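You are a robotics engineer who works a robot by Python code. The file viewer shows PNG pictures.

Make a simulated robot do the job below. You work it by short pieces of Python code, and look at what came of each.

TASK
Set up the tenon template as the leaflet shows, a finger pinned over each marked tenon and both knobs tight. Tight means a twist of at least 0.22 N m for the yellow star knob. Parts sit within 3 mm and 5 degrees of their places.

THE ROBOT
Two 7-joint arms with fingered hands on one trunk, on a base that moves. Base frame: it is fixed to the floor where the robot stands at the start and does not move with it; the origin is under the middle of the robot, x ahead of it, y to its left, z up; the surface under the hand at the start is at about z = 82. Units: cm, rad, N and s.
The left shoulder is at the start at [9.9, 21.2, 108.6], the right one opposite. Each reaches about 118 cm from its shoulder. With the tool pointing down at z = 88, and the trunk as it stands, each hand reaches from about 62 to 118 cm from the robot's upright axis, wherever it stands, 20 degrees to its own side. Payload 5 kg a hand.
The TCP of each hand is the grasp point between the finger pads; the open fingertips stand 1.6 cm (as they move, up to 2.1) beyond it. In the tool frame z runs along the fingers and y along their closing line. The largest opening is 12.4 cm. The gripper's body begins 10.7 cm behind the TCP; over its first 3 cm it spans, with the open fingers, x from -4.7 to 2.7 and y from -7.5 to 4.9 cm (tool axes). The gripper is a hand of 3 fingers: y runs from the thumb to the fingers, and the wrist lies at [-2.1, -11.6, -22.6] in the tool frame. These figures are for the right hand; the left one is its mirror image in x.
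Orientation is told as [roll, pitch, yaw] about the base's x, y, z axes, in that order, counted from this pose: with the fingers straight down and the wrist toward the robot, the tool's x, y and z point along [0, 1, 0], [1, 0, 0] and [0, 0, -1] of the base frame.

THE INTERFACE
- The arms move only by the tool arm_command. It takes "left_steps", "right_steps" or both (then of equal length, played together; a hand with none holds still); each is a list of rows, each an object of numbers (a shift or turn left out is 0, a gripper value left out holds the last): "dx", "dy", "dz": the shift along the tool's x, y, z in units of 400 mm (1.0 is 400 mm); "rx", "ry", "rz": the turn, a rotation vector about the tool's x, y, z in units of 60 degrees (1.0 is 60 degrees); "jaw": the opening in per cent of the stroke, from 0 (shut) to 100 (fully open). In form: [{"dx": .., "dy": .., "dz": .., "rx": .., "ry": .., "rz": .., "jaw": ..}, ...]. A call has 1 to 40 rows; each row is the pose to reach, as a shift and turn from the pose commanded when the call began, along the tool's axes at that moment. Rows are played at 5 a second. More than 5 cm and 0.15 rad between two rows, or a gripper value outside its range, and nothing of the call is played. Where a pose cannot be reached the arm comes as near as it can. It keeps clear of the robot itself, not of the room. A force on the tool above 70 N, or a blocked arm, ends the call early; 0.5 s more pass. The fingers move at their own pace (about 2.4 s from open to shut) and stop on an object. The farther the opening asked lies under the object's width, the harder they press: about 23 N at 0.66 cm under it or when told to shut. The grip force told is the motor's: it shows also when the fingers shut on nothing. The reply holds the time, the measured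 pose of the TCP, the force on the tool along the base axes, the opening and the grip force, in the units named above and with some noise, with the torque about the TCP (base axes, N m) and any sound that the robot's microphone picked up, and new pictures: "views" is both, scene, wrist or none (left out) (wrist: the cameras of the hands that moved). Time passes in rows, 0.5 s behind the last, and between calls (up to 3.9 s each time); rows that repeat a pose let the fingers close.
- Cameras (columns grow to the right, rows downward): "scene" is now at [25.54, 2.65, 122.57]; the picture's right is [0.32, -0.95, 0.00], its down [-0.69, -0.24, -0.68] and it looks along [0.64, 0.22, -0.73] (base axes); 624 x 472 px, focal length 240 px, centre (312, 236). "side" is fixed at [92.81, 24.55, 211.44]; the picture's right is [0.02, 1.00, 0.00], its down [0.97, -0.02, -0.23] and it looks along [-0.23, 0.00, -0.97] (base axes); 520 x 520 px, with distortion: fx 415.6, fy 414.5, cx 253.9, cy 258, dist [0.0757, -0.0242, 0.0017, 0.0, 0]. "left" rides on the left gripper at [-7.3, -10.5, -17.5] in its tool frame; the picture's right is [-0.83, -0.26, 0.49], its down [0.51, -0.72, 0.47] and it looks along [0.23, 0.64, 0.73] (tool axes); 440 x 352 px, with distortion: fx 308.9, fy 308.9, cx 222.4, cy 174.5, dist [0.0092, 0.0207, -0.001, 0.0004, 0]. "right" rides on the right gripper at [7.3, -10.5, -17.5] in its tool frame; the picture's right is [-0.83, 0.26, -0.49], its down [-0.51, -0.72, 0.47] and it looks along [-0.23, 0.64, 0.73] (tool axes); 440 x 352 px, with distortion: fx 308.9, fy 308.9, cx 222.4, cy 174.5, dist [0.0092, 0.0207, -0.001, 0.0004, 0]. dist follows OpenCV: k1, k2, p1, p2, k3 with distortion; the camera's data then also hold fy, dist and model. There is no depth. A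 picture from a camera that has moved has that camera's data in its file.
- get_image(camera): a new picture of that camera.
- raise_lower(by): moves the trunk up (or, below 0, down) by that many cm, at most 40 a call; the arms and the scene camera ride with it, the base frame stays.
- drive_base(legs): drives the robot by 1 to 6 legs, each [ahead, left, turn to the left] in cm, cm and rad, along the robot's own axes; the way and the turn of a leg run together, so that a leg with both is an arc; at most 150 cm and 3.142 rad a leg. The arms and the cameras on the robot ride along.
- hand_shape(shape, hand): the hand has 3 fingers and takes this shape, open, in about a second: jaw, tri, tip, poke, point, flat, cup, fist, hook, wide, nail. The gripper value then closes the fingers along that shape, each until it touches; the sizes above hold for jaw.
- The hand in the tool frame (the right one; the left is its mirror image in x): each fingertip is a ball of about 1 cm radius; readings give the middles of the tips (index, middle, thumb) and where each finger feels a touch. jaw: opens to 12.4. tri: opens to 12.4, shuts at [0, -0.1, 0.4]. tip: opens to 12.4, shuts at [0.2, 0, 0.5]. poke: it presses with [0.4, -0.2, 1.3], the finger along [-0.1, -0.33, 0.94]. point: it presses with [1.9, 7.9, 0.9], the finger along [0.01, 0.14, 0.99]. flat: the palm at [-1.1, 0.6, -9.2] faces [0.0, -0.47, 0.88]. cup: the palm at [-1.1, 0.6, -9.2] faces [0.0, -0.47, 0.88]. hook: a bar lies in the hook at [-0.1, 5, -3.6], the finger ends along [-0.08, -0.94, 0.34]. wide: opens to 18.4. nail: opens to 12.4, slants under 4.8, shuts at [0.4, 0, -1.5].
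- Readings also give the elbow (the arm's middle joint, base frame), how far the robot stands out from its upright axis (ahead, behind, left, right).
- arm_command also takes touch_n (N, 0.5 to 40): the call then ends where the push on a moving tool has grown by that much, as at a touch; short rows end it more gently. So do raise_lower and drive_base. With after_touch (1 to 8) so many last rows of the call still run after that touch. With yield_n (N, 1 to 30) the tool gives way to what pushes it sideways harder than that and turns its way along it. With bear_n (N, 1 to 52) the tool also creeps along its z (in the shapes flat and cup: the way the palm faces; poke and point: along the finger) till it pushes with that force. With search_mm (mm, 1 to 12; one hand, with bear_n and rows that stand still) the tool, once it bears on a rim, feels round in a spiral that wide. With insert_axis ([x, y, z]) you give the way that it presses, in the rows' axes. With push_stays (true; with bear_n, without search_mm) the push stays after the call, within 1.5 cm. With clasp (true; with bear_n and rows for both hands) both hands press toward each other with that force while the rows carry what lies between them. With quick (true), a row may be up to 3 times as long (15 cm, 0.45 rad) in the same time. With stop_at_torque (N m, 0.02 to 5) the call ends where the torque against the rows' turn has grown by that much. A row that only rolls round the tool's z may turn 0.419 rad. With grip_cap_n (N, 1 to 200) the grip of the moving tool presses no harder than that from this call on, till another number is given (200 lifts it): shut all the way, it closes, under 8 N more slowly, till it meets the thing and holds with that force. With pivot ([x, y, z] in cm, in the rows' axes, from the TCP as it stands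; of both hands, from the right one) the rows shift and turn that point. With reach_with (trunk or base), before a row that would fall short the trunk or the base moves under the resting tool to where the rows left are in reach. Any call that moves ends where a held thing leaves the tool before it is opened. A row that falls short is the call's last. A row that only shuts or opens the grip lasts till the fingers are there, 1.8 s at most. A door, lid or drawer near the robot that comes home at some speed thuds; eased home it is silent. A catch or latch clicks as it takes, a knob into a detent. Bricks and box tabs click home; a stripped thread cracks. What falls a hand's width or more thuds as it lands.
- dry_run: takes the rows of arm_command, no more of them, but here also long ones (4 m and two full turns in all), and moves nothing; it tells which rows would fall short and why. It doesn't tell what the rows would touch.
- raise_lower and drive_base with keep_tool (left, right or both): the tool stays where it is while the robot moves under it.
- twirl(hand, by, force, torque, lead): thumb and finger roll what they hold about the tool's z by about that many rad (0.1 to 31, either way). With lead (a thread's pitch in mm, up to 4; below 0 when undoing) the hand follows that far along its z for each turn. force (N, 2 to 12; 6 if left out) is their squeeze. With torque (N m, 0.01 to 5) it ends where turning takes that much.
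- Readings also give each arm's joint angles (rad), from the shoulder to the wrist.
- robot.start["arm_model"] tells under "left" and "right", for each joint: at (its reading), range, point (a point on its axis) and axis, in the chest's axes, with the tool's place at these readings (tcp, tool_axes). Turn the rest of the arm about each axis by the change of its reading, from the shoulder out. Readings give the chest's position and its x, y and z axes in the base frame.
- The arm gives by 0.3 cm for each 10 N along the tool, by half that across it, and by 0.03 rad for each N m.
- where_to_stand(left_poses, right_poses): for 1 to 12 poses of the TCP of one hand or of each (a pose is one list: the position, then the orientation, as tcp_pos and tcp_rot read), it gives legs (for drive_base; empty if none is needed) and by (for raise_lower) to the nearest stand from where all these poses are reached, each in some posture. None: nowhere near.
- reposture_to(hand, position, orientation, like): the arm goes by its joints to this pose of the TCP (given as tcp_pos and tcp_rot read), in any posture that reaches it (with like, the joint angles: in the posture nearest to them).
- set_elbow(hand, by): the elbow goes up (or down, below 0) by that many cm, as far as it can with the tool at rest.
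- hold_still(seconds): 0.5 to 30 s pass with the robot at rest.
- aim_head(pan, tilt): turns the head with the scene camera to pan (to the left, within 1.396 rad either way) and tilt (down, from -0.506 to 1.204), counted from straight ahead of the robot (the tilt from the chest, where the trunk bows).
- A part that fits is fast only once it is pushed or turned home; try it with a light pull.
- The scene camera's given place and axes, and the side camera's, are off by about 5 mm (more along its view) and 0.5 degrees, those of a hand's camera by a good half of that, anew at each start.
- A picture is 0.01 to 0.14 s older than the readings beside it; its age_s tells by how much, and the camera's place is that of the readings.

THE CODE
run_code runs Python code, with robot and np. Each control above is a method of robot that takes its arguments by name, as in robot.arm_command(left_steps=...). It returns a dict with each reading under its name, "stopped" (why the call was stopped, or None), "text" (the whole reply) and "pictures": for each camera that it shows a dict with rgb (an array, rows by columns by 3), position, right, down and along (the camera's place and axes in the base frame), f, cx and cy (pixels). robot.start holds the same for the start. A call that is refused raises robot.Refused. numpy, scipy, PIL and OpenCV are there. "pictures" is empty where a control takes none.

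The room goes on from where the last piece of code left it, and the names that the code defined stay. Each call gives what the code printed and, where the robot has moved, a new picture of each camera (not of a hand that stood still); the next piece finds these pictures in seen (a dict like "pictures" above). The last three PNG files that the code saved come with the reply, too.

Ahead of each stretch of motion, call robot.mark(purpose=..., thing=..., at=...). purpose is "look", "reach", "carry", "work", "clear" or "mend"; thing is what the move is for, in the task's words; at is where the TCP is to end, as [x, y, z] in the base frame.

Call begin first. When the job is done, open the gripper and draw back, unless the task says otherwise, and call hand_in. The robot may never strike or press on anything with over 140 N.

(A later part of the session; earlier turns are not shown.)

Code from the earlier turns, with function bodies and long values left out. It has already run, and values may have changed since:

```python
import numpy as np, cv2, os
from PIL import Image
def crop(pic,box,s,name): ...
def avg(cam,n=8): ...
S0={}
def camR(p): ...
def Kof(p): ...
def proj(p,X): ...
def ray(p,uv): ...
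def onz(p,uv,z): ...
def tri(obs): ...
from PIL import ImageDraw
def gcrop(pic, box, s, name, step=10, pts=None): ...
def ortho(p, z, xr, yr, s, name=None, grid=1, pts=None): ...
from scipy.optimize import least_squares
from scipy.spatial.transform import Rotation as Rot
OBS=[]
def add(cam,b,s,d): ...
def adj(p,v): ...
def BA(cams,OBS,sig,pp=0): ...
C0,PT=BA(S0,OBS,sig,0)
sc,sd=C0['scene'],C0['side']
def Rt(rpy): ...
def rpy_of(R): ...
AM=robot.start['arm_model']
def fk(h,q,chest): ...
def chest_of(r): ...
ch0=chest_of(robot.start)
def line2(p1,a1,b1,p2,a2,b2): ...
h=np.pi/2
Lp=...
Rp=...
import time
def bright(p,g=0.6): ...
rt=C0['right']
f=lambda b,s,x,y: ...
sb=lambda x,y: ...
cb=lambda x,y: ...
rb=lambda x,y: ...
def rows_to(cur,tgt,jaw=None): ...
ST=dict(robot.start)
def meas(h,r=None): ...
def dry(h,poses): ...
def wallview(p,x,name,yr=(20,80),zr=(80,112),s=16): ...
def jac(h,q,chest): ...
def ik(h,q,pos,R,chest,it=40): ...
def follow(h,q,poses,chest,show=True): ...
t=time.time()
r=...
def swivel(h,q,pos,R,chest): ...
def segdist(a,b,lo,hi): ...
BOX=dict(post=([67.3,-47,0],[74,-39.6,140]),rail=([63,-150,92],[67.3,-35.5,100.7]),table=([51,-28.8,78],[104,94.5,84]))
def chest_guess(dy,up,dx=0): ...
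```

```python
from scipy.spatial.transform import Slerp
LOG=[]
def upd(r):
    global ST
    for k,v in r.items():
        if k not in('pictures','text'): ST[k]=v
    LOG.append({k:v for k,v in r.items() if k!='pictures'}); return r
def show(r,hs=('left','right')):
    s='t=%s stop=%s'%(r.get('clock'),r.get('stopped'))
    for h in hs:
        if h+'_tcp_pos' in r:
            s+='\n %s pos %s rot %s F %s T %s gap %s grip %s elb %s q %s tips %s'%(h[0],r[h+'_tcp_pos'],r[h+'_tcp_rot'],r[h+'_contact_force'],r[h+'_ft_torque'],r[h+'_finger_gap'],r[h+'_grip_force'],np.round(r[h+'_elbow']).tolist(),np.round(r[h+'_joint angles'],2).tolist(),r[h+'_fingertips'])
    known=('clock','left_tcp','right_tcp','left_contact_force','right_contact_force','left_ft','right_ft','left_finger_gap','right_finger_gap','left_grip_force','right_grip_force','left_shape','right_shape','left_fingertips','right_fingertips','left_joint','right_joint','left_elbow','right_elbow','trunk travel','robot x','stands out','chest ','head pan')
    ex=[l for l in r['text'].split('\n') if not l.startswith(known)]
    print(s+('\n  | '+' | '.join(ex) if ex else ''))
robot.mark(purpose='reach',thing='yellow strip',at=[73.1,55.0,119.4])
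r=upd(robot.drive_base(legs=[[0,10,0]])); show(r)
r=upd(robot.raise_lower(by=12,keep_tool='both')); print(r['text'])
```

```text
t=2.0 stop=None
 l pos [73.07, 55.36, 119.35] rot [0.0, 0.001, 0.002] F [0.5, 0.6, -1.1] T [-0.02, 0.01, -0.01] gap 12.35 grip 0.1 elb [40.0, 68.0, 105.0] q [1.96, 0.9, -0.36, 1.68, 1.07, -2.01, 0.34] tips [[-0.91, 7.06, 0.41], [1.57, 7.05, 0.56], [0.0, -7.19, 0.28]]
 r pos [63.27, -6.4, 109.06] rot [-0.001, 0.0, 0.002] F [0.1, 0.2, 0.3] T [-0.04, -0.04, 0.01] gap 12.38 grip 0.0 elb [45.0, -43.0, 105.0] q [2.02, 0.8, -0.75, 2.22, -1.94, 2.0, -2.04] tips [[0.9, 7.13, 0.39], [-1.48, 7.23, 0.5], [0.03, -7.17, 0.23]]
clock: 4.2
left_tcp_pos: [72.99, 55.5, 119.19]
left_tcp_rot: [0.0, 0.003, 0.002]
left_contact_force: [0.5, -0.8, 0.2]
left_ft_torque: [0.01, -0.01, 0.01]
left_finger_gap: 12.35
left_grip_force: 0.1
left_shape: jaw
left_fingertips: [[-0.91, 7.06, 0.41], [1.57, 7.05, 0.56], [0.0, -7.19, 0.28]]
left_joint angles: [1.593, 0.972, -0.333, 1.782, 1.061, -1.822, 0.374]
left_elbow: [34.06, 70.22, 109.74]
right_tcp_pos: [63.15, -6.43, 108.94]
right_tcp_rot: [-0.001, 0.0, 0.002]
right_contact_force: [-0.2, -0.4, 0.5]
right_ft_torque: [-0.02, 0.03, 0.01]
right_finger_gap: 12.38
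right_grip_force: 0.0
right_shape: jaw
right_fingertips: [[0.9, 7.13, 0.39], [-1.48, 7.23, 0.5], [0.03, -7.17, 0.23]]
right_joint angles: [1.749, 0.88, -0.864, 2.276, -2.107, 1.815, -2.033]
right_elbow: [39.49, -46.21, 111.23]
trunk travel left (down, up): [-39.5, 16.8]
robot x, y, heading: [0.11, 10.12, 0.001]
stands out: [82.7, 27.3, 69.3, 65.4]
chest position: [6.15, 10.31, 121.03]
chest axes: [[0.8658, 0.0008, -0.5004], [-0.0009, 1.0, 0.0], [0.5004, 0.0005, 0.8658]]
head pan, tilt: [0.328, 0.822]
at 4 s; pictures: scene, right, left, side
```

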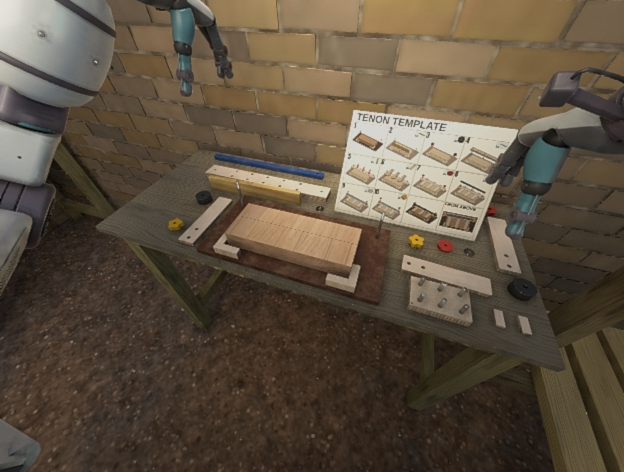

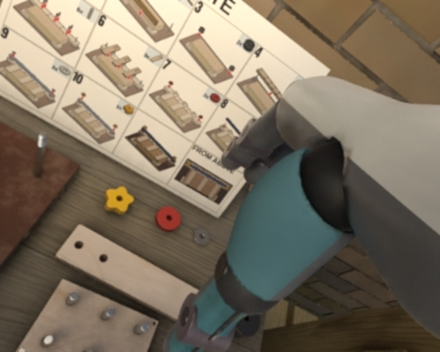

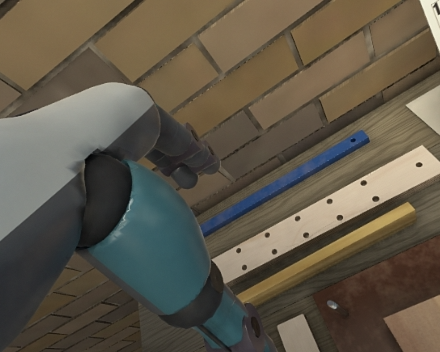

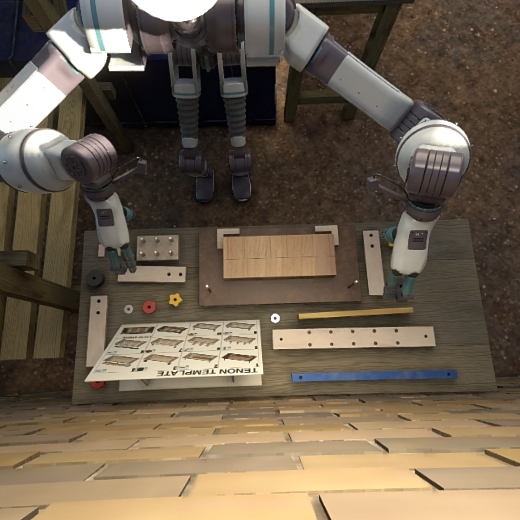

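```python
from scipy import ndimage as ndi
from scipy.optimize import minimize
from scipy.sparse import lil_matrix
MO={c:np.zeros(6) for c in ['scene','side','left','right']}
def cal(p,v=None):
    v=MO[p['cam']] if v is None else v
    M=np.array(p['raw'][1]); q=dict(p)
    q['position']=p['raw'][0]+M.T@v[:3]
    q['right'],q['down'],q['along']=Rot.from_rotvec(v[3:6]).as_matrix()@M
    return q
def prep(p,cam):
    p=dict(p); p['cam']=cam; U,_,Vt=np.linalg.svd(camR(p)); p['raw']=(np.array(p['position'],float),U@Vt); return p
def snap(cam,n=4):
    p,r=avg(cam,n); p=prep(p,cam); p['st']={k:ST[k] for k in ST if k.endswith(('tcp_pos','tcp_rot'))}; return cal(p)
VIEWS={}; GO=[]
for c in S0:
    VIEWS[c+'0']=prep(S0[c],c); M=VIEWS[c+'0']['raw'][1]
    MO[c]=np.r_[M@(C0[c]['position']-S0[c]['position']),Rot.from_matrix(camR(C0[c])@M.T).as_rotvec()]
def gray(p,ch=None):
    a=p['f32'] if 'f32' in p else p['rgb'].astype(np.float32)
    return a.mean(2) if ch is None else a@np.array(ch,np.float32)
def samp(g,uv): return ndi.map_coordinates(g,[uv[:,1],uv[:,0]],order=3,mode='nearest',prefilter=False)
def findc(p,X,r,sign=1,rng=.5,ch=None,arc=None,fitr=False):
    # circle of radius r in the level plane through X; sign 1: dark inside
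    X=np.array(X,float); g=ndi.spline_filter(gray(p,ch),3)
    th=np.linspace(0,2*np.pi,40,endpoint=False) if arc is None else np.radians(np.linspace(arc[0],arc[1],40))
    e=np.c_[np.cos(th),np.sin(th),0*th]
    pxs=np.linalg.norm(X-p['position'])/p['f']; w=min(.7*pxs,.6*r)
    def sc_(d,rr=r):
        c=X+[d[0],d[1],0]; a=samp(g,proj(p,c+e*(rr+w))); b=samp(g,proj(p,c+e*(rr-w)))
        dd=sign*(a-b); return np.mean(np.sign(dd)*np.sqrt(abs(dd)+4)-2*np.sign(dd))
    gs=np.arange(-rng,rng+1e-6,max(.05,min(pxs*.6,.15)))
    best=max(((sc_((a,b)),a,b) for a in gs for b in gs))
    if fitr:
        o=minimize(lambda d:-sc_(d,d[2]),[best[1],best[2],r],method='Nelder-Mead',options=dict(xatol=2e-3,fatol=1e-4,initial_simplex=np.array([best[1],best[2],r])+np.r_[np.zeros((1,3)),np.eye(3)*.05]))
    else:
        o=minimize(lambda d:-sc_(d),best[1:],method='Nelder-Mead',options=dict(xatol=2e-3,fatol=1e-4,initial_simplex=np.array(best[1:])+np.array([[0,0],[.05,0],[0,.05]])))
    c=X+[o.x[0],o.x[1],0]
    return c,proj(p,c)[0],-o.fun,(o.x[2] if fitr else r)
RAD={k:.52 for k in PT if k[:2] in('bn','bf') and k[2].isdigit()}
RAD.update(barL=.46,barR=.46,fA1=.52,fA2=.52,fB1=.52,fB2=.52,fC1=.52,fC2=.52,blueL=.46,blueR=.46,redA=.46,redB=.46,knobL=.42,knobR=.42,blackL=.46,blackR=.46)
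PT['fC1']=np.array([55.7,62.85,83.45]); PT['fC2']=np.array([59.3,62.85,83.45])
def auto(name,p,keys=None,rng=.4,thr=2.2,skip=(),quiet=False):
    VIEWS[name]=p; p=cal(p); H,W=p['rgb'].shape[:2]; out=[]
    GO[:]=[o for o in GO if not(o[0]==name and o[1] in (keys or RAD))]
    for k in keys or RAD:
        if k in skip: continue
        u=proj(p,PT[k])[0]
        if not(6<u[0]<W-6 and 6<u[1]<H-6) or (PT[k]-p['position'])@p['along']<5: continue
        c,uv,s,_=findc(p,PT[k],RAD[k],rng=rng)
        if s>thr and np.linalg.norm(c-PT[k])<rng*1.3: GO.append((name,k,uv)); out.append('%s(%.2f,%.2f|%.1f)'%(k,*(c-PT[k])[:2],s))
    if not quiet: print(name,' '.join(out))
for c,k,u in OBS:
    if k not in RAD and (c,k)!=('scene','stRn'): GO.append((c+'0',k,np.array(u)))
for c in S0: auto(c+'0',VIEWS[c+'0'])
V1={c:snap(c,6) for c in MO}
for c in V1: auto(c+'1',V1[c],rng=.6)
for c,ks in [('left',['bn0','bf1','barR','blueR']),('right',['fA1','fA2','redA','knobR'])]:
    print([(k,round(findc(V1[c],PT[k],RAD[k],fitr=True)[3],3)) for k in ks])
gcrop(V1['side'],(300,215,410,310),10,'a.png')
gcrop(V1['left'],(260,190,440,352),7,'b.png')
gcrop(V1['right'],(0,110,220,352),5,'c.png',20)
```

```text
scene0 bf0(-0.13,-0.01|5.9) bf1(-0.15,-0.05|6.2) bf2(-0.13,-0.04|6.0) bf3(-0.09,-0.07|5.9) bf4(-0.08,-0.08|4.8) bn1(0.11,-0.02|3.3) bn2(0.09,-0.07|4.0) bn3(-0.04,-0.10|4.8) bn4(0.07,0.01|4.5) barL(-0.10,-0.10|4.4) barR(-0.12,-0.06|6.3) fA1(-0.02,-0.00|7.7) fA2(-0.03,-0.04|7.7) fB1(-0.04,0.00|6.6) fB2(-0.07,-0.00|6.5) fC1(0.12,0.06|6.6) fC2(0.12,0.11|6.4) blueL(-0.11,-0.31|2.4) blueR(-0.08,-0.09|3.6) redA(-0.05,0.03|4.4) redB(0.12,0.02|3.3) knobL(0.01,0.02|5.3) knobR(-0.07,-0.01|6.2) blackL(-0.03,-0.11|2.6) blackR(-0.14,0.04|2.9)
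side0 bf0(0.04,0.02|8.7) bf1(0.01,-0.01|9.2) bf2(0.01,0.01|8.8) bf3(0.04,0.02|8.9) bf4(0.03,0.04|8.3) bn0(0.03,0.05|7.7) bn1(0.03,0.01|8.2) bn2(0.03,0.08|8.4) bn3(0.01,0.07|8.3) bn4(0.01,0.08|8.3) barL(0.04,0.03|9.1) barR(0.04,0.02|10.3) fA1(0.02,-0.01|9.4) fA2(0.04,-0.02|9.2) fB1(0.08,0.03|8.2) fB2(0.05,0.02|8.6) fC2(-0.15,-0.48|3.1) blueL(0.03,0.04|4.8) blueR(0.01,0.04|6.6) redA(0.06,0.01|6.2) redB(0.04,0.01|6.2) knobL(0.04,0.05|7.4) knobR(0.02,0.02|8.4) blackL(0.06,0.03|5.3) blackR(-0.01,0.02|4.6)
left0 bf0(-0.03,0.00|9.8) bf1(-0.06,-0.01|9.3) bf2(-0.04,-0.02|8.9) bf3(-0.04,-0.03|8.5) bn0(-0.07,0.01|9.6) bn1(-0.07,0.00|8.7) bn2(-0.05,0.00|9.0) bn3(-0.05,-0.01|8.9) barR(-0.03,-0.01|9.7) blueR(-0.01,-0.01|5.7)
right0 fA2(-0.00,-0.02|7.7) fB1(0.01,-0.03|5.7) fB2(0.00,-0.04|5.5) redA(-0.03,-0.02|4.2) redB(-0.09,-0.06|3.0) knobR(-0.02,-0.01|6.4) blackR(-0.07,-0.05|2.5)
scene1 bf0(0.15,0.16|6.3) bf1(0.13,0.14|5.7) bf2(0.06,0.17|6.2) bf3(0.09,0.19|6.3) bf4(0.01,0.19|4.5) bn0(-0.03,0.14|5.8) bn1(-0.01,0.12|6.8) bn2(0.10,0.20|6.3) bn3(0.08,0.28|5.4) bn4(0.19,0.28|5.2) barL(0.22,0.35|4.8) barR(0.11,0.16|6.2) fA1(0.07,0.04|7.3) fA2(0.03,0.04|7.4) fB1(0.05,-0.01|6.8) fB2(0.06,0.02|6.5) fC1(0.17,0.24|6.9) fC2(0.20,0.28|6.6) blueL(0.08,0.18|2.5) blueR(0.26,0.21|3.8) redA(0.05,0.08|4.2) redB(0.45,0.08|5.5) knobL(0.13,0.35|5.0) knobR(0.05,0.09|6.4) blackL(-0.03,0.16|2.3) blackR(-0.12,0.02|3.0)
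side1 bf0(0.04,0.02|8.9) bf1(0.01,-0.01|9.3) bf2(0.01,0.01|9.0) bf3(0.04,0.02|9.0) bf4(0.04,0.04|8.2) bn0(0.03,0.05|8.2) bn1(0.03,0.02|8.4) bn2(0.03,0.07|8.7) bn3(0.01,0.07|8.5) bn4(0.00,0.08|8.3) barL(0.04,0.03|8.8) barR(0.03,0.02|10.3) fA1(0.02,-0.01|9.2) fA2(0.04,-0.02|8.9) fB1(0.09,0.02|8.0) fB2(0.04,0.02|8.3) fC1(0.03,-0.09|7.9) fC2(-0.03,-0.06|7.9) blueL(0.05,0.04|4.7) blueR(0.00,0.03|6.5) redA(0.05,0.00|6.0) redB(0.06,-0.01|6.2) knobL(0.33,-0.34|4.6) knobR(0.02,0.02|8.3) blackL(0.07,-0.02|4.9) blackR(-0.01,0.02|4.4)
left1 bf0(0.01,0.08|9.6) bf1(-0.03,0.08|8.9) bf2(0.03,0.07|8.6) bf3(-0.01,0.08|7.9) bf4(-0.01,0.07|8.4) bn0(-0.01,0.13|9.6) bn1(-0.03,0.12|9.2) bn2(-0.02,0.14|8.3) bn3(-0.01,0.10|8.2) bn4(-0.04,0.08|8.0) barR(0.03,0.04|10.4) blueR(0.02,0.06|5.8)
right1 fA1(0.07,0.10|7.2) fA2(0.04,0.05|7.0) redA(0.06,0.09|3.9) knobR(0.07,0.12|5.9) blackR(-0.09,-0.08|3.0)
[('bn0', np.float64(0.514)), ('bf1', np.float64(0.5)), ('barR', np.float64(0.439)), ('blueR', np.float64(0.424))]
[('fA1', np.float64(0.502)), ('fA2', np.float64(0.509)), ('redA', np.float64(0.425)), ('knobR', np.float64(0.421))]
at 4 s; pictures: a.png, b.png, c.png
```

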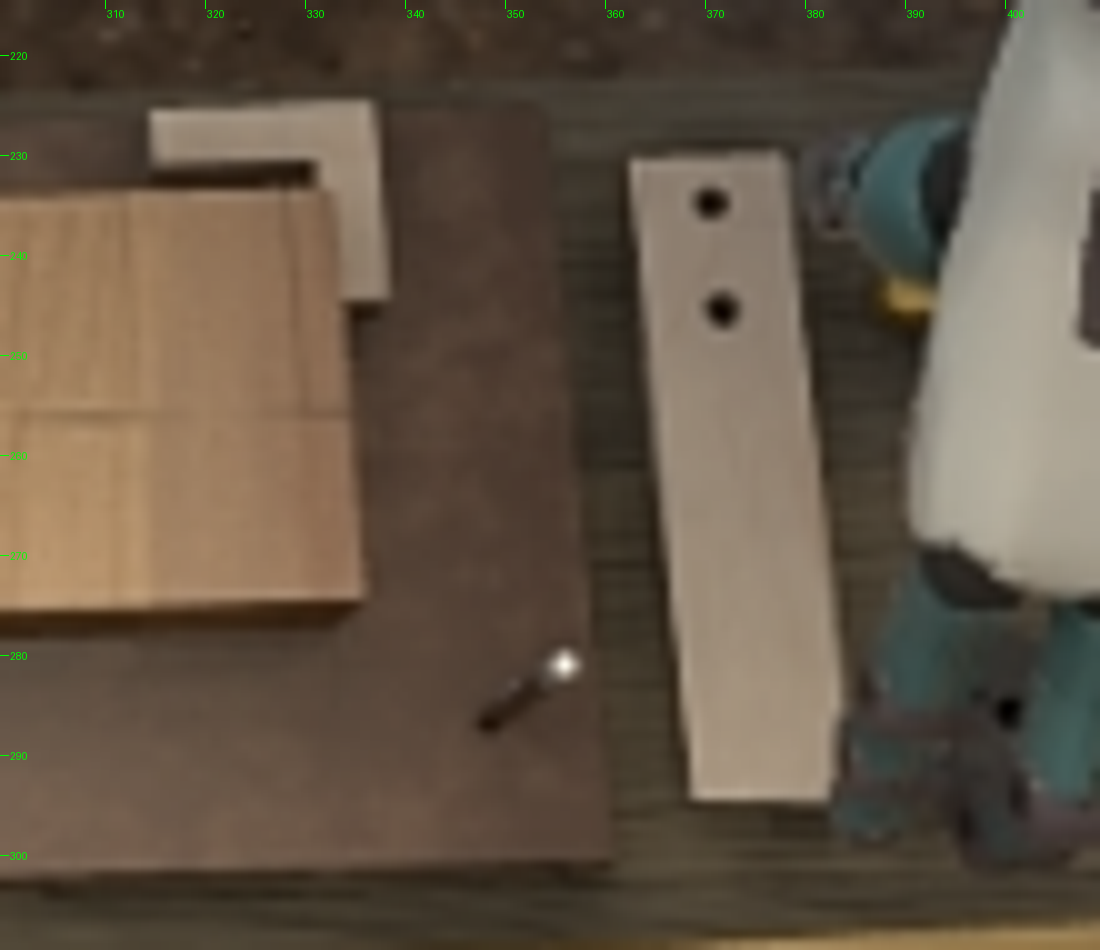

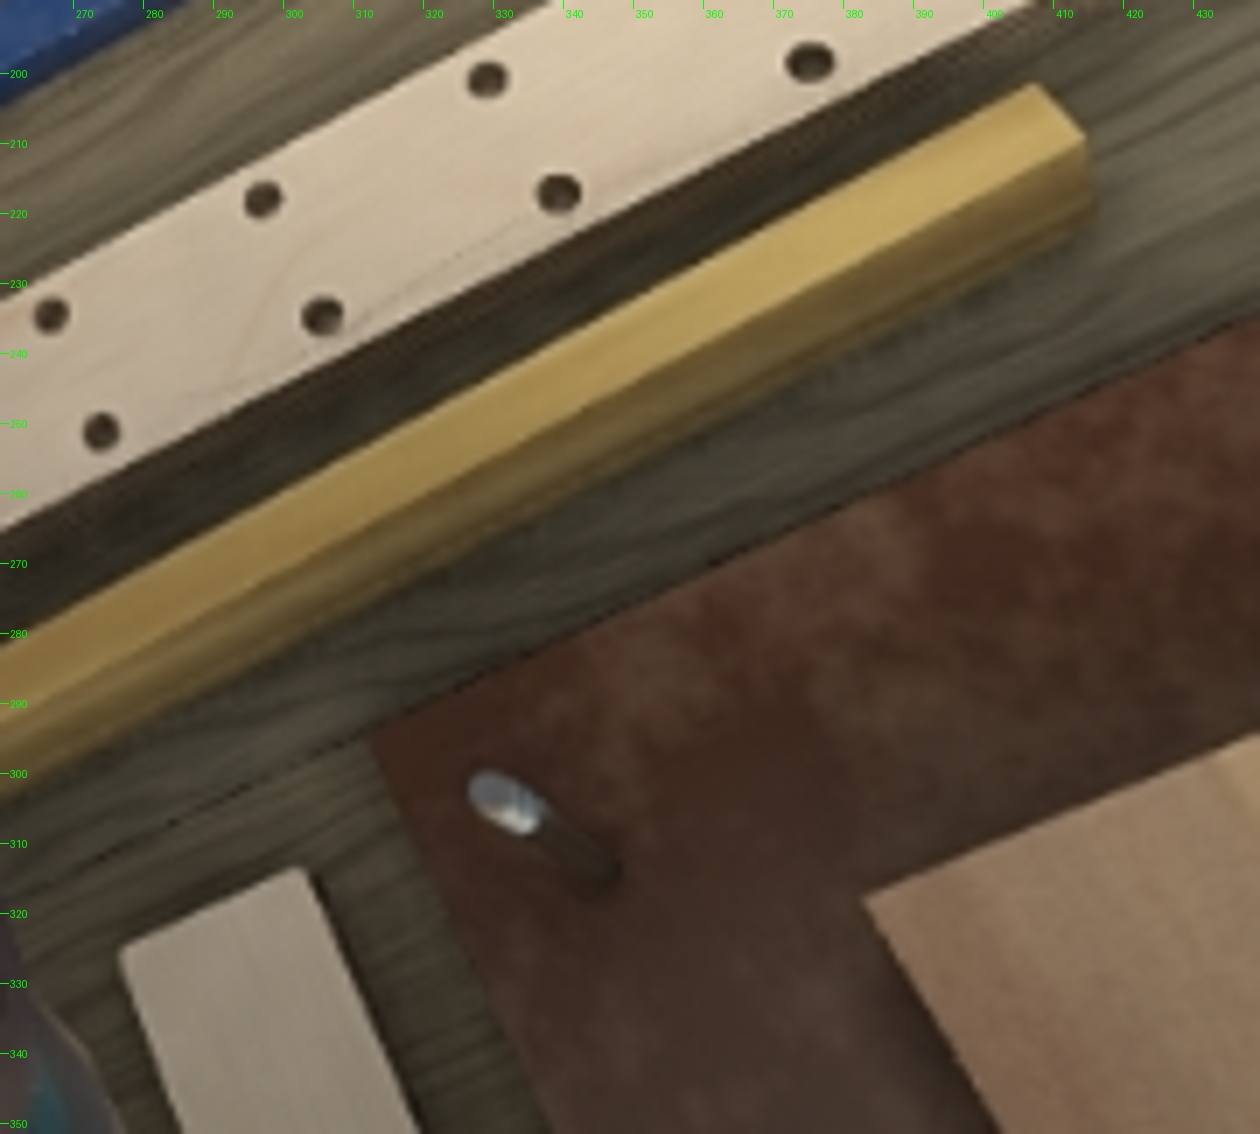

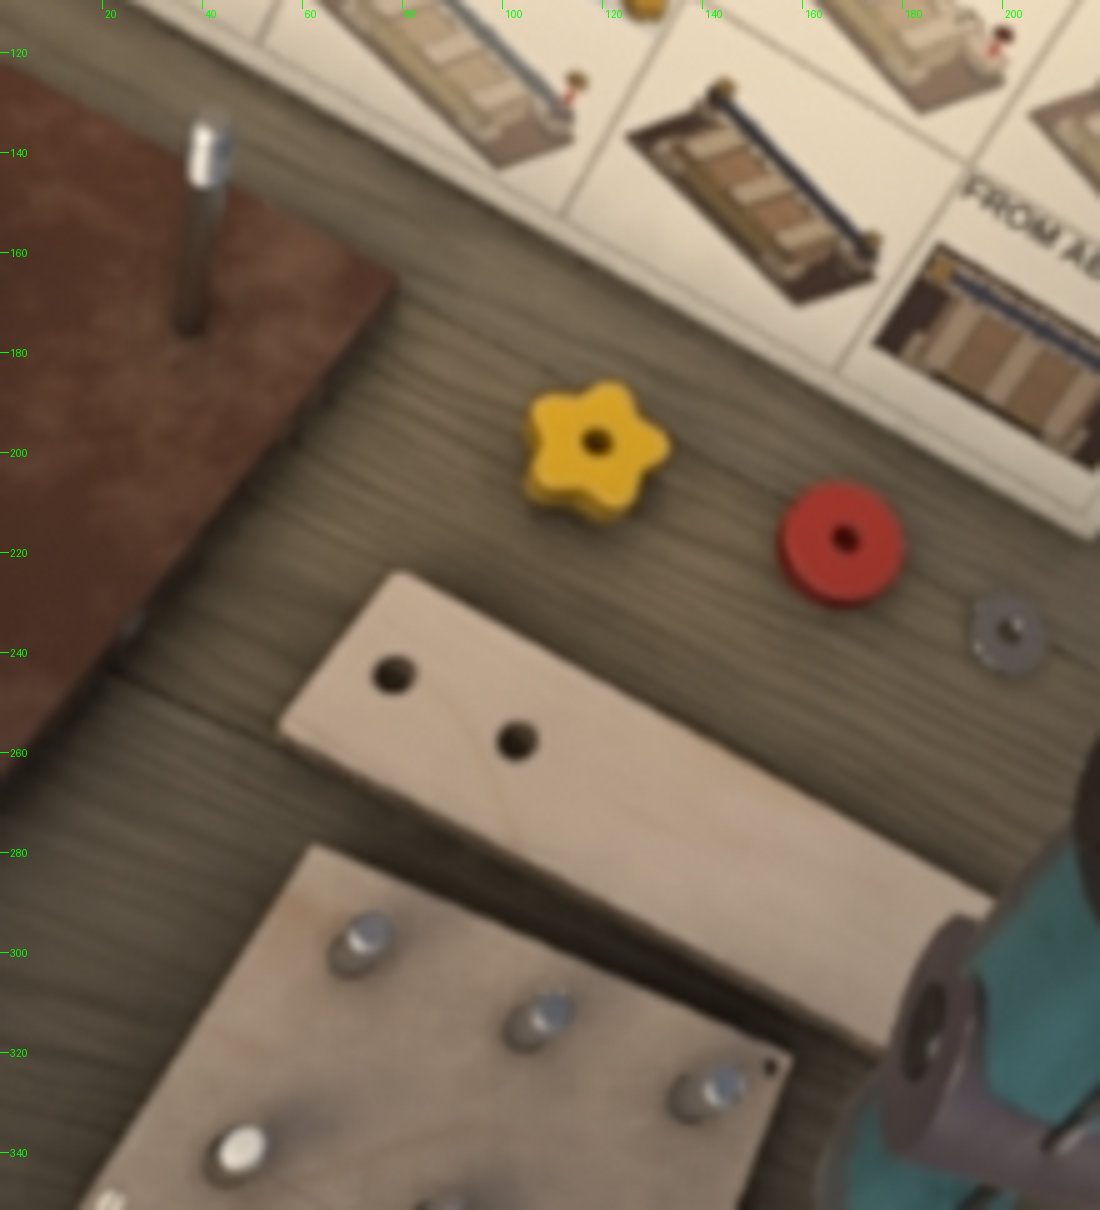

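```python
def addm(view,b,s,d):
    for k,(x,y) in d.items():
        GO[:]=[o for o in GO if not(o[0]==view and o[1]==k)]; GO.append((view,k,np.array(f(b,s,x,y))))
def drop(*prs): GO[:]=[o for o in GO if (o[0],o[1]) not in prs]
drop(('side0','fC2'),('side1','knobL'),('right1','blackR'),('scene1','redB'),('scene0','bn1'),('scene0','bn2'),('scene0','bn3'),('scene0','bn4'),('scene0','blueL'))
addm('side1',(300,215),10,dict(studLt=(564,664),basefl=(612,861)))
addm('left1',(260,190),7,dict(studLt=(493,793),wpfl=(863,901),stRf=(1033,83),stRn=(1086,137),basefl=(368,736)))
addm('scene0',(100,115),7,dict(studLt=(598,182)))
addm('right1',(0,110),5,dict(studRt=(211,126),basefr=(400,276),pf0=(372,931),pf1=(552,1009),pf2=(726,1082),pn0=(243,1148)))
PT['studLt']=np.array([72.4,54.2,93.8]); PT['basefl']=np.array([76.6,57.6,83.9])
SIGM=dict(scene=(.4,.008),side=(.5,.008),left=(.25,.005),right=(.25,.005))
PRI=[]  # (name,axis,value,sigma)
def GBA(verbose=True):
    cnt={}
    for v,k,u in GO: cnt.setdefault(k,set()).add(v if not v.startswith('side') else 'side')
    names=sorted(k for k in cnt if len(cnt[k])>1); idx={k:i for i,k in enumerate(names)}
    vn=sorted({v for v,k,u in GO}); cn=list(MO)
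    by={v:([idx[k] for v2,k,u in GO if v2==v and k in idx],np.array([u for v2,k,u in GO if v2==v and k in idx]),np.array([(.15 if k in RAD else .4)*(1.5 if v.startswith('scene') else 1) for v2,k,u in GO if v2==v and k in idx])) for v in vn}
    vn=[v for v in vn if len(by[v][0])]
    n0=24+6*len(vn)
    def res(x):
        X=x[n0:].reshape(-1,3); r=[]
        for j,v in enumerate(vn):
            p=VIEWS[v]; i=cn.index(p['cam']); q=cal(p,x[6*i:6*i+6]+x[24+6*j:30+6*j]); ii,u,s=by[v]
            r.append(((proj(q,X[ii])-u)/s[:,None]).ravel())
        for i,c in enumerate(cn): r.append(x[6*i:6*i+6]/np.repeat(SIGM[c],3))
        for j,v in enumerate(vn): r.append(x[24+6*j:30+6*j]/np.repeat((.001,1e-5) if v.startswith('side') else (.03,.0005),3))
        r.append(np.array([(X[idx[k],a]-val)/s for k,a,val,s in PRI]))
        return np.concatenate(r)
    x0=np.r_[np.concatenate([MO[c] for c in cn]),np.zeros(6*len(vn)),np.array([PT[k] for k in names]).ravel()]
    s=least_squares(res,x0,loss='soft_l1',x_scale='jac',max_nfev=25); x=s.x
    cov=np.linalg.inv(s.jac.T@s.jac); sd_=np.sqrt(np.diag(cov))
    for i,c in enumerate(cn):
        MO[c]=x[6*i:6*i+6].copy()
        if verbose: print(c,MO[c][:3],np.degrees(MO[c][3:]),'+-',sd_[6*i:6*i+3])
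    for k in names: PT[k]=x[n0+3*idx[k]:n0+3*idx[k]+3].copy()
    global DV; DV={v:x[24+6*j:30+6*j] for j,v in enumerate(vn)}
    bad=[]; o=0
    for v in vn:
        ii,u,sg=by[v]; rr=np.linalg.norm(s.fun[o:o+2*len(ii)].reshape(-1,2),axis=1); o+=2*len(ii)
        bad+=[(v,names[i],round(float(a),1)) for i,a in zip(ii,rr) if a>3.5]
    print('cost %.0f n %d'%(s.cost,len(s.fun)),'bad',bad,'abs sd',sd_[n0+3*idx['studRt']:][:3])
GBA()
def pp(*ks): print('  '.join('%s %s'%(k,PT[k]) for k in ks))
pp('studRt','studRb','studLt','barL','barR','blueL','blueR'); pp('wpnl','wpnr','wpfl','wpfr','LLin','LRin','LLir','stRn','stRf'); pp('basefl','basefr','washL','washR','fA1','fB1','fC1','redA','blackL','blackR')

def mkpath(h,wps,v=4.2,w=.125,blend=4,start=None,ease=True):
    # wps: (pos,rpy[,jaw]); smooth path through them, corners rounded
    p0,Ra=start or meas(h); e0=rpy_of(Ra)
    P_=[np.r_[p0,e0]]+[np.r_[a[0],a[1]] for a in wps]; J=[None]+[a[2] if len(a)>2 else None for a in wps]
    cost=lambda d:max(np.linalg.norm(d[:3])/v,np.linalg.norm(d[3:])/w,1e-6)
    pts=[P_[0]];seg=[1]
    for i in range(1,len(P_)):
        if i<len(P_)-1 and blend>0:
            a,b,c=P_[i-1],P_[i],P_[i+1]
            ta=min(.5,blend/v/cost(b-a)); tc=min(.5,blend/v/cost(c-b)); A=b+(a-b)*ta; C=b+(c-b)*tc
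            for t in np.linspace(0,1,9): pts.append((1-t)**2*A+2*t*(1-t)*b+t*t*C); seg.append(i if t<.5 else i+1)
        else: pts.append(P_[i]); seg.append(i)
    pts=np.array(pts); s=np.r_[0,np.cumsum([cost(d) for d in np.diff(pts,axis=0)])]; L=s[-1]
    n=max(1,int(np.ceil(L+(2 if ease and L>1.2 else 0))))
    wt=np.ones(n)
    if ease and n>=3:
        wt[0]=.45; wt[-1]=.3; wt[-2]=.7
        if n>4: wt[1]=.85
    ss=np.cumsum(wt)/wt.sum()*L
    out=[]
    for t in ss:
        q=np.array([np.interp(t,s,pts[:,k]) for k in range(6)]); k=seg[min(len(seg)-1,np.searchsorted(s,t-1e-9))]
        jj=[j for j in J[:k+1] if j is not None]
        out.append((q[:3],Rt(q[3:]),jj[-1] if jj else None))
    return out
def play(paths,quiet=False,dry_=False,**kw):
    n=max(len(p) for p in paths.values()); paths={h:p+[p[-1]]*(n-len(p)) for h,p in paths.items()}
    for i in range(0,n,40):
        a={h+'_steps':[rows_to(meas(h),(q[0],q[1]),q[2]) for q in p[i:i+40]] for h,p in paths.items()}
        if dry_: return robot.dry_run(**a)['text'].split('\n')[0]
        r=upd(robot.arm_command(**a,**kw))
        if r['stopped']: break
    if not quiet: show(r,tuple(paths))
    return r
def go(h,*wps,v=4.2,w=.125,blend=4,hold=0,**kw):
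    p=mkpath(h,wps,v,w,blend); return play({h:p+[p[-1]]*hold},**kw)
JW=lambda cm:float(np.clip(cm/12.4*100,0,100))
```

```text
scene [-0.47  0.16  0.77] [-0.32  0.27  0.06] +- [0.26 0.27 0.24]
side [ 0.07  0.21 -0.49] [-0.12 -0.13 -0.15] +- [0.31 0.37 0.33]
left [-0.09 -0.    0.1 ] [ 0.16  0.37 -0.33] +- [0.22 0.22 0.21]
right [ 0.33  0.3  -0.13] [-0.14 -0.14  0.05] +- [0.28 0.27 0.21]
cost 31 n 532 bad [] abs sd [0.27 0.27 0.28]
studRt [72.78 11.62 93.32]  studRb [73.02 11.61 83.51]  studLt [72.55 54.63 93.48]  barL [87.95 76.02 84.43]  barR [88.03 33.   84.31]  blueL [98.8  81.29 83.93]  blueR [99.09 38.3  83.75]
wpnl [56.62 49.84 88.87]  wpnr [56.87 16.05 88.66]  wpfl [69.59 50.09 88.75]  wpfr [69.78 16.1  88.78]  LLin [54.93 50.01 86.16]  LRin [55.15 15.98 86.1 ]  LLir [54.98 44.95 86.15]  stRn [80.78 38.38 86.93]  stRf [82.44 38.42 86.66]
basefl [76.97 58.14 83.57]  basefr [77.28  8.2  83.66]  washL [81.56 31.52 82.28]  washR [ 77.52 -13.71  82.04]  fA1 [67.15  2.19 82.99]  fB1 [ 74.84 -22.65  82.89]  fC1 [55.81 63.21 83.21]  redA [77.15 -7.22 82.91]  blackL [72.74 70.39 84.57]  blackR [ 67.86 -24.05  84.25]
at 4 s; pictures: none, as the robot has not moved
```

```python
def tipcircles(p,h,st=None,rad=1.0):
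    st=st or ST; pos,R=meas(h,st); out=[]
    for t in st[h+'_fingertips']:
        c=pos+R@np.array(t); d=c-p['position']; d/=np.linalg.norm(d); a=np.cross(d,[0,0,1.]); a/=np.linalg.norm(a); b=np.cross(d,a)
        th=np.linspace(0,2*np.pi,40); out.append(c+rad*(np.outer(np.cos(th),a)+np.outer(np.sin(th),b)))
    return out
def circ(c,r,n=40):
    th=np.linspace(0,2*np.pi,n); return np.array(c)+r*np.c_[np.cos(th),np.sin(th),0*th]
def over(p,box,s,curves,name=None,g=1.0,col=(0,255,255)):
    box=tuple(int(b) for b in box)
    im=Image.fromarray(bright(p,g)['rgb']).crop(box); im=im.resize((int(im.width*s),int(im.height*s)),Image.BICUBIC); d=ImageDraw.Draw(im)
    for c in curves:
        uv=(proj(p,c)-box[:2]+.5)*s
        if len(uv)==1: x,y=uv[0]; d.line([(x-4,y),(x+4,y)],fill=col); d.line([(x,y-4),(x,y+4)],fill=col)
        else: d.line([tuple(a) for a in uv],fill=col)
    d.text((2,2),'%s %s x%g'%(p.get('cam'),box[:2],s),fill=(0,255,0))
    if name: im.save(name)
    return im
def around(p,X,half,s,curves=(),g=1.0):
    u=proj(p,X)[0].round(); hx,hy=(half,half) if np.isscalar(half) else half
    return over(p,(u[0]-hx,u[1]-hy,u[0]+hx,u[1]+hy),s,curves,None,g)
def sheet(ims,name='a.png',cols=None):
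    cols=cols or len(ims); w=max(i.width for i in ims); hh=max(i.height for i in ims); rows=-(-len(ims)//cols)
    S=Image.new('RGB',(w*cols,hh*rows))
    for k,i in enumerate(ims): S.paste(i,(k%cols*w,k//cols*hh))
    S.save(name)
def edge(p,A,B,n=20,rng=2.,ch=None,sign=0,out=None,t0=.08,t1=.92):
    # sub-pixel edge points near the projected segment; sign>0: darker toward 'out' (3D direction)
    g=ndi.spline_filter(gray(p,ch),3); A=np.array(A,float);B=np.array(B,float); res=[]; H,W=g.shape
    for t in np.linspace(t0,t1,n):
        X=A+(B-A)*t; u=proj(p,X)[0]; d=proj(p,X+(B-A)*.01)[0]-u; d/=np.linalg.norm(d); nr=np.array([-d[1],d[0]])
        if not(3<u[0]<W-3 and 3<u[1]<H-3): continue
        if out is not None and (proj(p,X+np.array(out)*.1)[0]-u)@nr<0: nr=-nr
        s=np.arange(-rng-1,rng+1.01,.05); pr=np.mean([samp(g,u+k*d+s[:,None]*nr) for k in(-.7,0,.7)],0)
        gr=pr[:-20]-pr[20:]; gr=abs(gr) if sign==0 else gr*sign; gr[:10]=0; gr[-10:]=0; i=np.argmax(gr)
        if 10<i<len(gr)-11: res.append(np.r_[u+s[i+10]*nr,gr[i]])
    return np.array(res).reshape(-1,3)
def rect_edges(c,yaw,lx,ly):
    Rz=Rot.from_euler('z',yaw).as_matrix(); c=np.array(c,float); ex,ey=Rz[:,0],Rz[:,1]
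    return dict(near=(c-ex*lx/2-ey*ly/2,c-ex*lx/2+ey*ly/2,-ex),far=(c+ex*lx/2-ey*ly/2,c+ex*lx/2+ey*ly/2,ex),right=(c-ex*lx/2-ey*ly/2,c+ex*lx/2-ey*ly/2,-ey),left=(c-ex*lx/2+ey*ly/2,c+ex*lx/2+ey*ly/2,ey))
def rect(c,yaw,lx,ly):
    E=rect_edges(c,yaw,lx,ly); return np.array([E['near'][0],E['near'][1],E['far'][1],E['far'][0],E['near'][0]])
def edgerep(p,c,yaw,lx,ly,sides=('near','far','right','left'),rng=2.,sign=1,ch=None,n=14,t0=.08,t1=.92):
    E=rect_edges(c,yaw,lx,ly)
    for k in sides:
        A,B,o=E[k]; e=edge(p,A,B,n if np.linalg.norm(B-A)>8 else 5,rng,ch,sign,o,*((t0,t1) if np.linalg.norm(B-A)>8 else (.3,.7)))
        if len(e)>1: print('  ',p['cam'],k,((onz(p,e[:,:2],c[2])-A)@o).round(2),'g%.0f'%np.median(e[:,2]))
V1={c:cal(V1[c]) for c in V1}
sheet([over(V1['left'],(150,120,250,200),7,tipcircles(V1['left'],'left'),g=.7),over(V1['right'],(190,120,290,200),7,tipcircles(V1['right'],'right'),g=.7)])
print('strip'); 
for p in (V1['side'],V1['left'],V1['scene']): edgerep(p,[80.9,55.4,86.8],.04,1.65,34)
print('workpiece')
for p in (V1['side'],V1['scene']): edgerep(p,[63.22,33.05,88.75],.007,13,34)
```

```text
strip
   side near [ 0.01 -0.09  0.04 -0.04  0.04 -0.03 -0.07 -0.01 -0.12  0.03 -0.06  0.03 -0.03 -0.12] g57
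   side far [-0.1  -0.06  0.03 -0.06  0.03 -0.09 -0.   -0.07 -0.01  0.07 -0.04  0.04 -0.07  0.01] g74
   side right [-0.01  0.    0.    0.01  0.03] g93
   side left [-0.04 -0.06 -0.07 -0.09 -0.09] g29
   left near [-0.09 -0.09 -0.09 -0.1  -0.14 -0.1  -0.12 -0.14 -0.11 -0.13 -0.12 -0.15 -0.14] g31
   left far [0.03 0.04 0.05 0.05 0.06 0.06 0.07 0.07 0.07 0.1  0.07 0.09 0.1  0.08] g62
   left right [0.05 0.06 0.06 0.06 0.05] g65
   left left [0.25 0.24] g1
   scene near [-0.15 -0.1  -0.08 -0.13 -0.32 -0.29 -0.29 -0.24 -0.24  0.27 -0.19 -0.14 -0.27 -0.19] g38
   scene far [-0.55 -0.61  0.62 -0.72  0.71  0.96 -0.46 -0.41 -0.66  0.14  0.08  0.2   0.2 ] g9
   scene right [-0.02 -0.04 -0.05 -0.07 -0.11] g58
   scene left [0.12 0.12 0.1  0.07 0.07] g27
workpiece
   side near [ 0.02  0.05  0.02  0.   -0.02 -0.06 -0.05  0.03 -0.   -0.05 -0.08  0.06  0.06 -0.02] g50
   side far [-0.02  0.03 -0.03 -0.09 -0.03  0.02  0.02  0.02  0.   -0.02  0.03  0.08 -0.02 -0.06] g80
   side right [-0.11 -0.06 -0.06 -0.05 -0.   -0.   -0.   -0.02 -0.   -0.   -0.    0.02 -0.03 -0.03] g55
   side left [-0.54 -0.35 -0.41 -0.14  0.11  0.06  0.05  0.02 -0.02 -0.05  0.03  0.03 -0.02 -0.03] g34
   scene near [ 0.12  0.09  0.04  0.1   0.05  0.03  0.06  0.09  0.08  0.05  0.03 -0.02  0.02 -0.05] g34
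   scene far [-0.06 -0.02  0.04 -0.   -0.04  0.02  0.08 -0.02  0.04  0.12  0.04  0.08  0.02  0.09] g70
   scene right [-0.03  0.03  0.04  0.05  0.02  0.04  0.04  0.07  0.04  0.06  0.05  0.03  0.04 -0.01] g70
   scene left [0.07 0.08 0.1  0.12 0.08 0.1  0.1  0.07 0.12 0.12 0.11 0.14 0.14 0.11] g52
at 4 s; pictures: a.png
```

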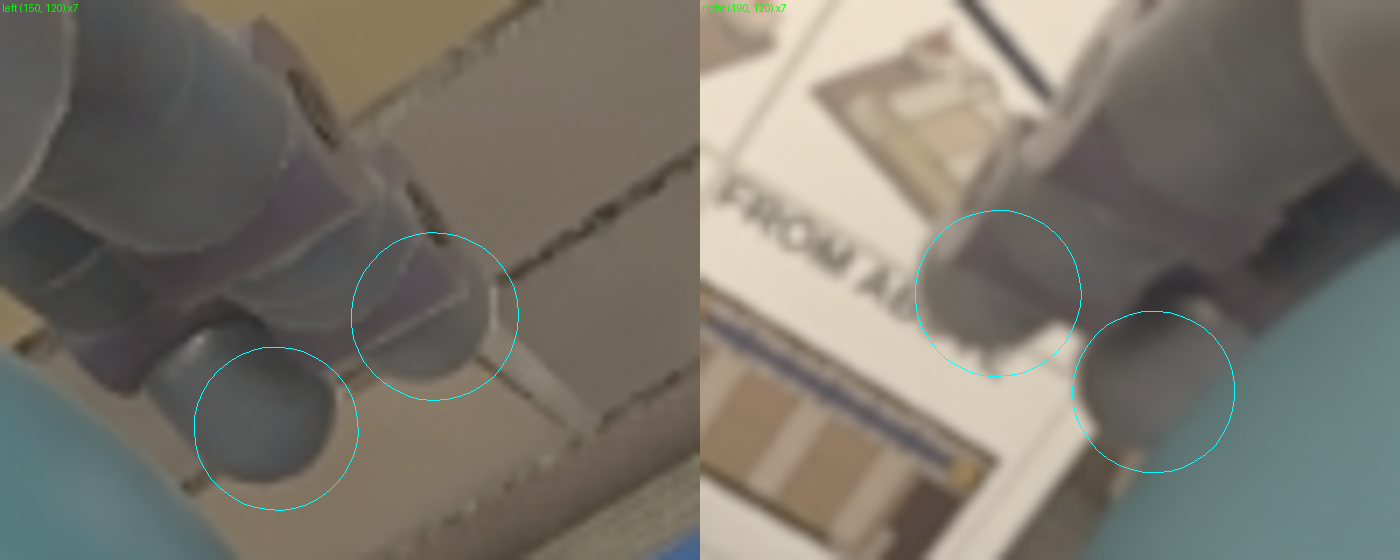

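```python
robot.mark(purpose='reach',thing='yellow strip',at=[80.9,55.3,86.6])
r=go('left',([80.9,55.3,100],[0,0,.04],JW(4.5)),([80.9,55.3,92],[0,0,.04]))
L2=snap('left'); auto('left2',L2,rng=.5)
sd2=snap('side'); sc2=snap('scene')
sheet([over(L2,(0,0,440,352),2.2,tipcircles(L2,'left')+[rect([80.9,55.4,86.8],.04,1.6,34)],g=.8),around(sc2,[80,55,95],48,8,tipcircles(sc2,'left'))])
```

```text
t=6.5 stop=None
 l pos [80.99, 55.18, 92.17] rot [0.003, 0.002, 0.036] F [0.3, -0.8, -0.2] T [-0.01, 0.0, 0.02] gap 4.3 grip 0.0 elb [30.0, 69.0, 100.0] q [1.23, 0.93, -0.43, 1.68, 0.86, -1.36, 0.39] tips [[-0.77, 2.92, 0.51], [1.62, 3.08, 0.49], [0.0, -3.06, 0.23]]
  | left joints allow a turn about the tool's z of: [3.142, -1.222]
left2 bf0(-0.05,-0.07|9.5) bf1(-0.04,-0.07|8.9) bf2(-0.06,-0.08|8.6) bn0(-0.05,-0.06|9.6) bn1(-0.04,-0.06|9.1) bn2(-0.05,-0.07|7.9) bn3(-0.04,-0.10|2.8) barL(-0.05,-0.04|7.7) blueR(-0.09,-0.06|5.5)
at 6 s; pictures: scene, left, side, a.png
```

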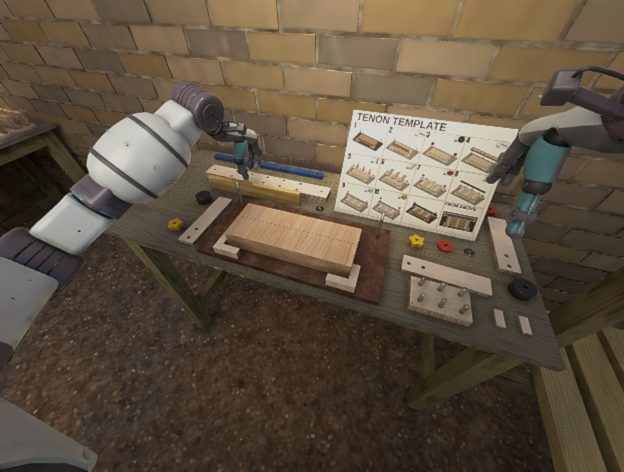

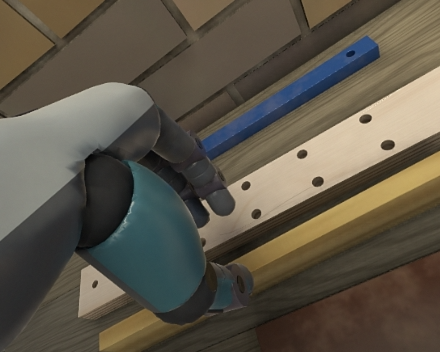

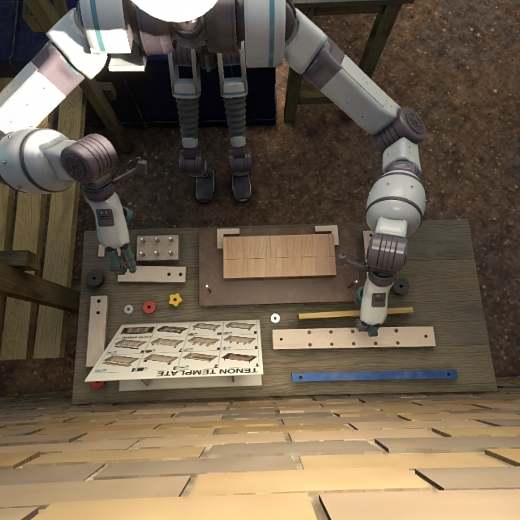

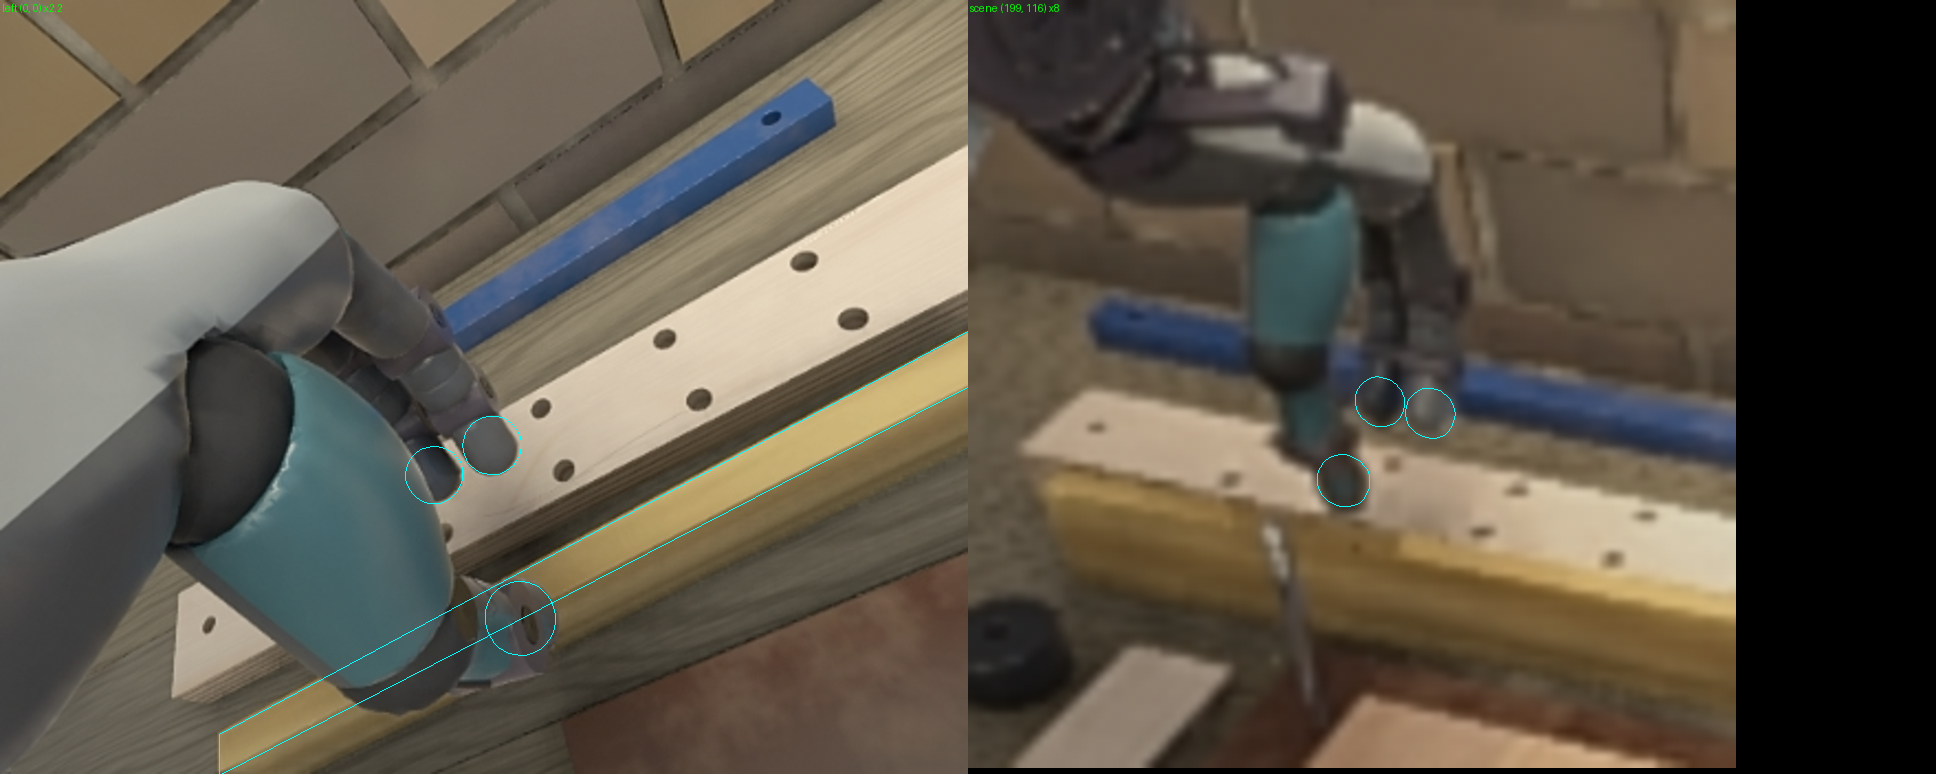

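```python
drop(('left2','bn3'))
pos,R=meas('left')
for a,b in [((175,292),(239.5,161)),((228,285),(243,173)),((115,200),(240,141))]:
    X,e=tri([(L2,a),(sc2,b)]); print(R.T@(X-pos),e)
edgerep(L2,[80.9,55.4,86.8],.04,1.6,34,sides=('near','far','left'))
GBA()
pp('studRt','studLt','barL','barR','wpnl','wpnr','LLin','LRin','stRf')
```

```text
[ 0.09 -4.75 -5.85] [array([ 6.9, -4.8]), array([-1.2, -0.4])]
[ 0.13 -3.67 -1.05] [array([-1.2,  1.3]), array([0.3, 0. ])]
[ -1.34  -3.59 -11.36] [array([-3.8,  2.2]), array([0.5, 0.2])]
   left near [ 0.01 -0.   -0.01 -0.01 -0.03 -0.04 -0.04 -0.05 -0.11  0.03 -0.06 -0.06 -0.07] g24
   left far [-0.01 -0.01  0.01  0.01  0.01  0.03  0.03  0.04  0.17  0.06  0.18  0.07  0.08] g61
   left left [0.08 0.08 0.1  0.09 0.09] g30
scene [-0.41  0.16  0.73] [-0.27  0.26  0.08] +- [0.25 0.26 0.23]
side [ 0.07  0.25 -0.44] [-0.17 -0.09 -0.15] +- [0.31 0.38 0.27]
left [-0.1  -0.    0.12] [ 0.18  0.24 -0.29] +- [0.22 0.21 0.22]
right [ 0.39  0.34 -0.15] [-0.11 -0.14  0.08] +- [0.27 0.26 0.22]
cost 32 n 554 bad [] abs sd [0.23 0.24 0.26]
studRt [72.73 11.53 93.33]  studLt [72.51 54.55 93.45]  barL [87.88 75.91 84.37]  barR [87.97 32.89 84.29]  wpnl [56.58 49.74 88.86]  wpnr [56.82 15.95 88.68]  LLin [54.88 49.9  86.16]  LRin [55.11 15.88 86.12]  stRf [82.38 38.33 86.65]
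at 6 s; pictures: none, as the robot has not moved
```

```python
r=go('left',([80.86,55.2,86.35],[0,0,.04],JW(3.6)),v=2,touch_n=5)
def grip(h,cm,**kw):
    r=upd(robot.arm_command(**{h+'_steps':[dict(jaw=JW(cm))]*kw.pop('n',1)},**kw)); show(r,(h,)); return r
if not r['stopped']:
    r=grip('left',0,grip_cap_n=18)
```

```text
t=9.3 stop=None
 l pos [81.12, 55.23, 86.27] rot [-0.001, -0.003, 0.04] F [0.9, -0.1, -0.5] T [-0.01, 0.04, 0.0] gap 3.4 grip 0.0 elb [28.0, 69.0, 97.0] q [1.15, 0.92, -0.44, 1.66, 0.82, -1.27, 0.39] tips [[-0.73, 2.75, 0.56], [1.55, 2.79, 0.5], [0.05, -2.84, 0.44]]
  | left joints allow a turn about the tool's z of: [3.142, -2.618]
t=10.9 stop=None
 l pos [80.93, 55.25, 86.22] rot [-0.001, -0.003, 0.04] F [-0.2, 0.1, 0.3] T [0.01, -0.02, 0.02] gap 1.08 grip 17.6 elb [28.0, 69.0, 97.0] q [1.14, 0.92, -0.44, 1.66, 0.82, -1.27, 0.39] tips [[-0.92, 1.31, 0.48], [1.62, 1.41, 0.5], [0.07, -1.68, 0.32]]
  | left_mean force: [0.07, -0.07, 0.36] | left_touch: [[-0.96, 0.65, 0.51], [1.57, 0.71, 0.57], [0.05, -1.04, 0.25]] | right_mean force: [-0.15, 0.01, -0.08] | left joints allow a turn about the tool's z of: [3.142, -2.618]
at 11 s; pictures: scene, left, side
```

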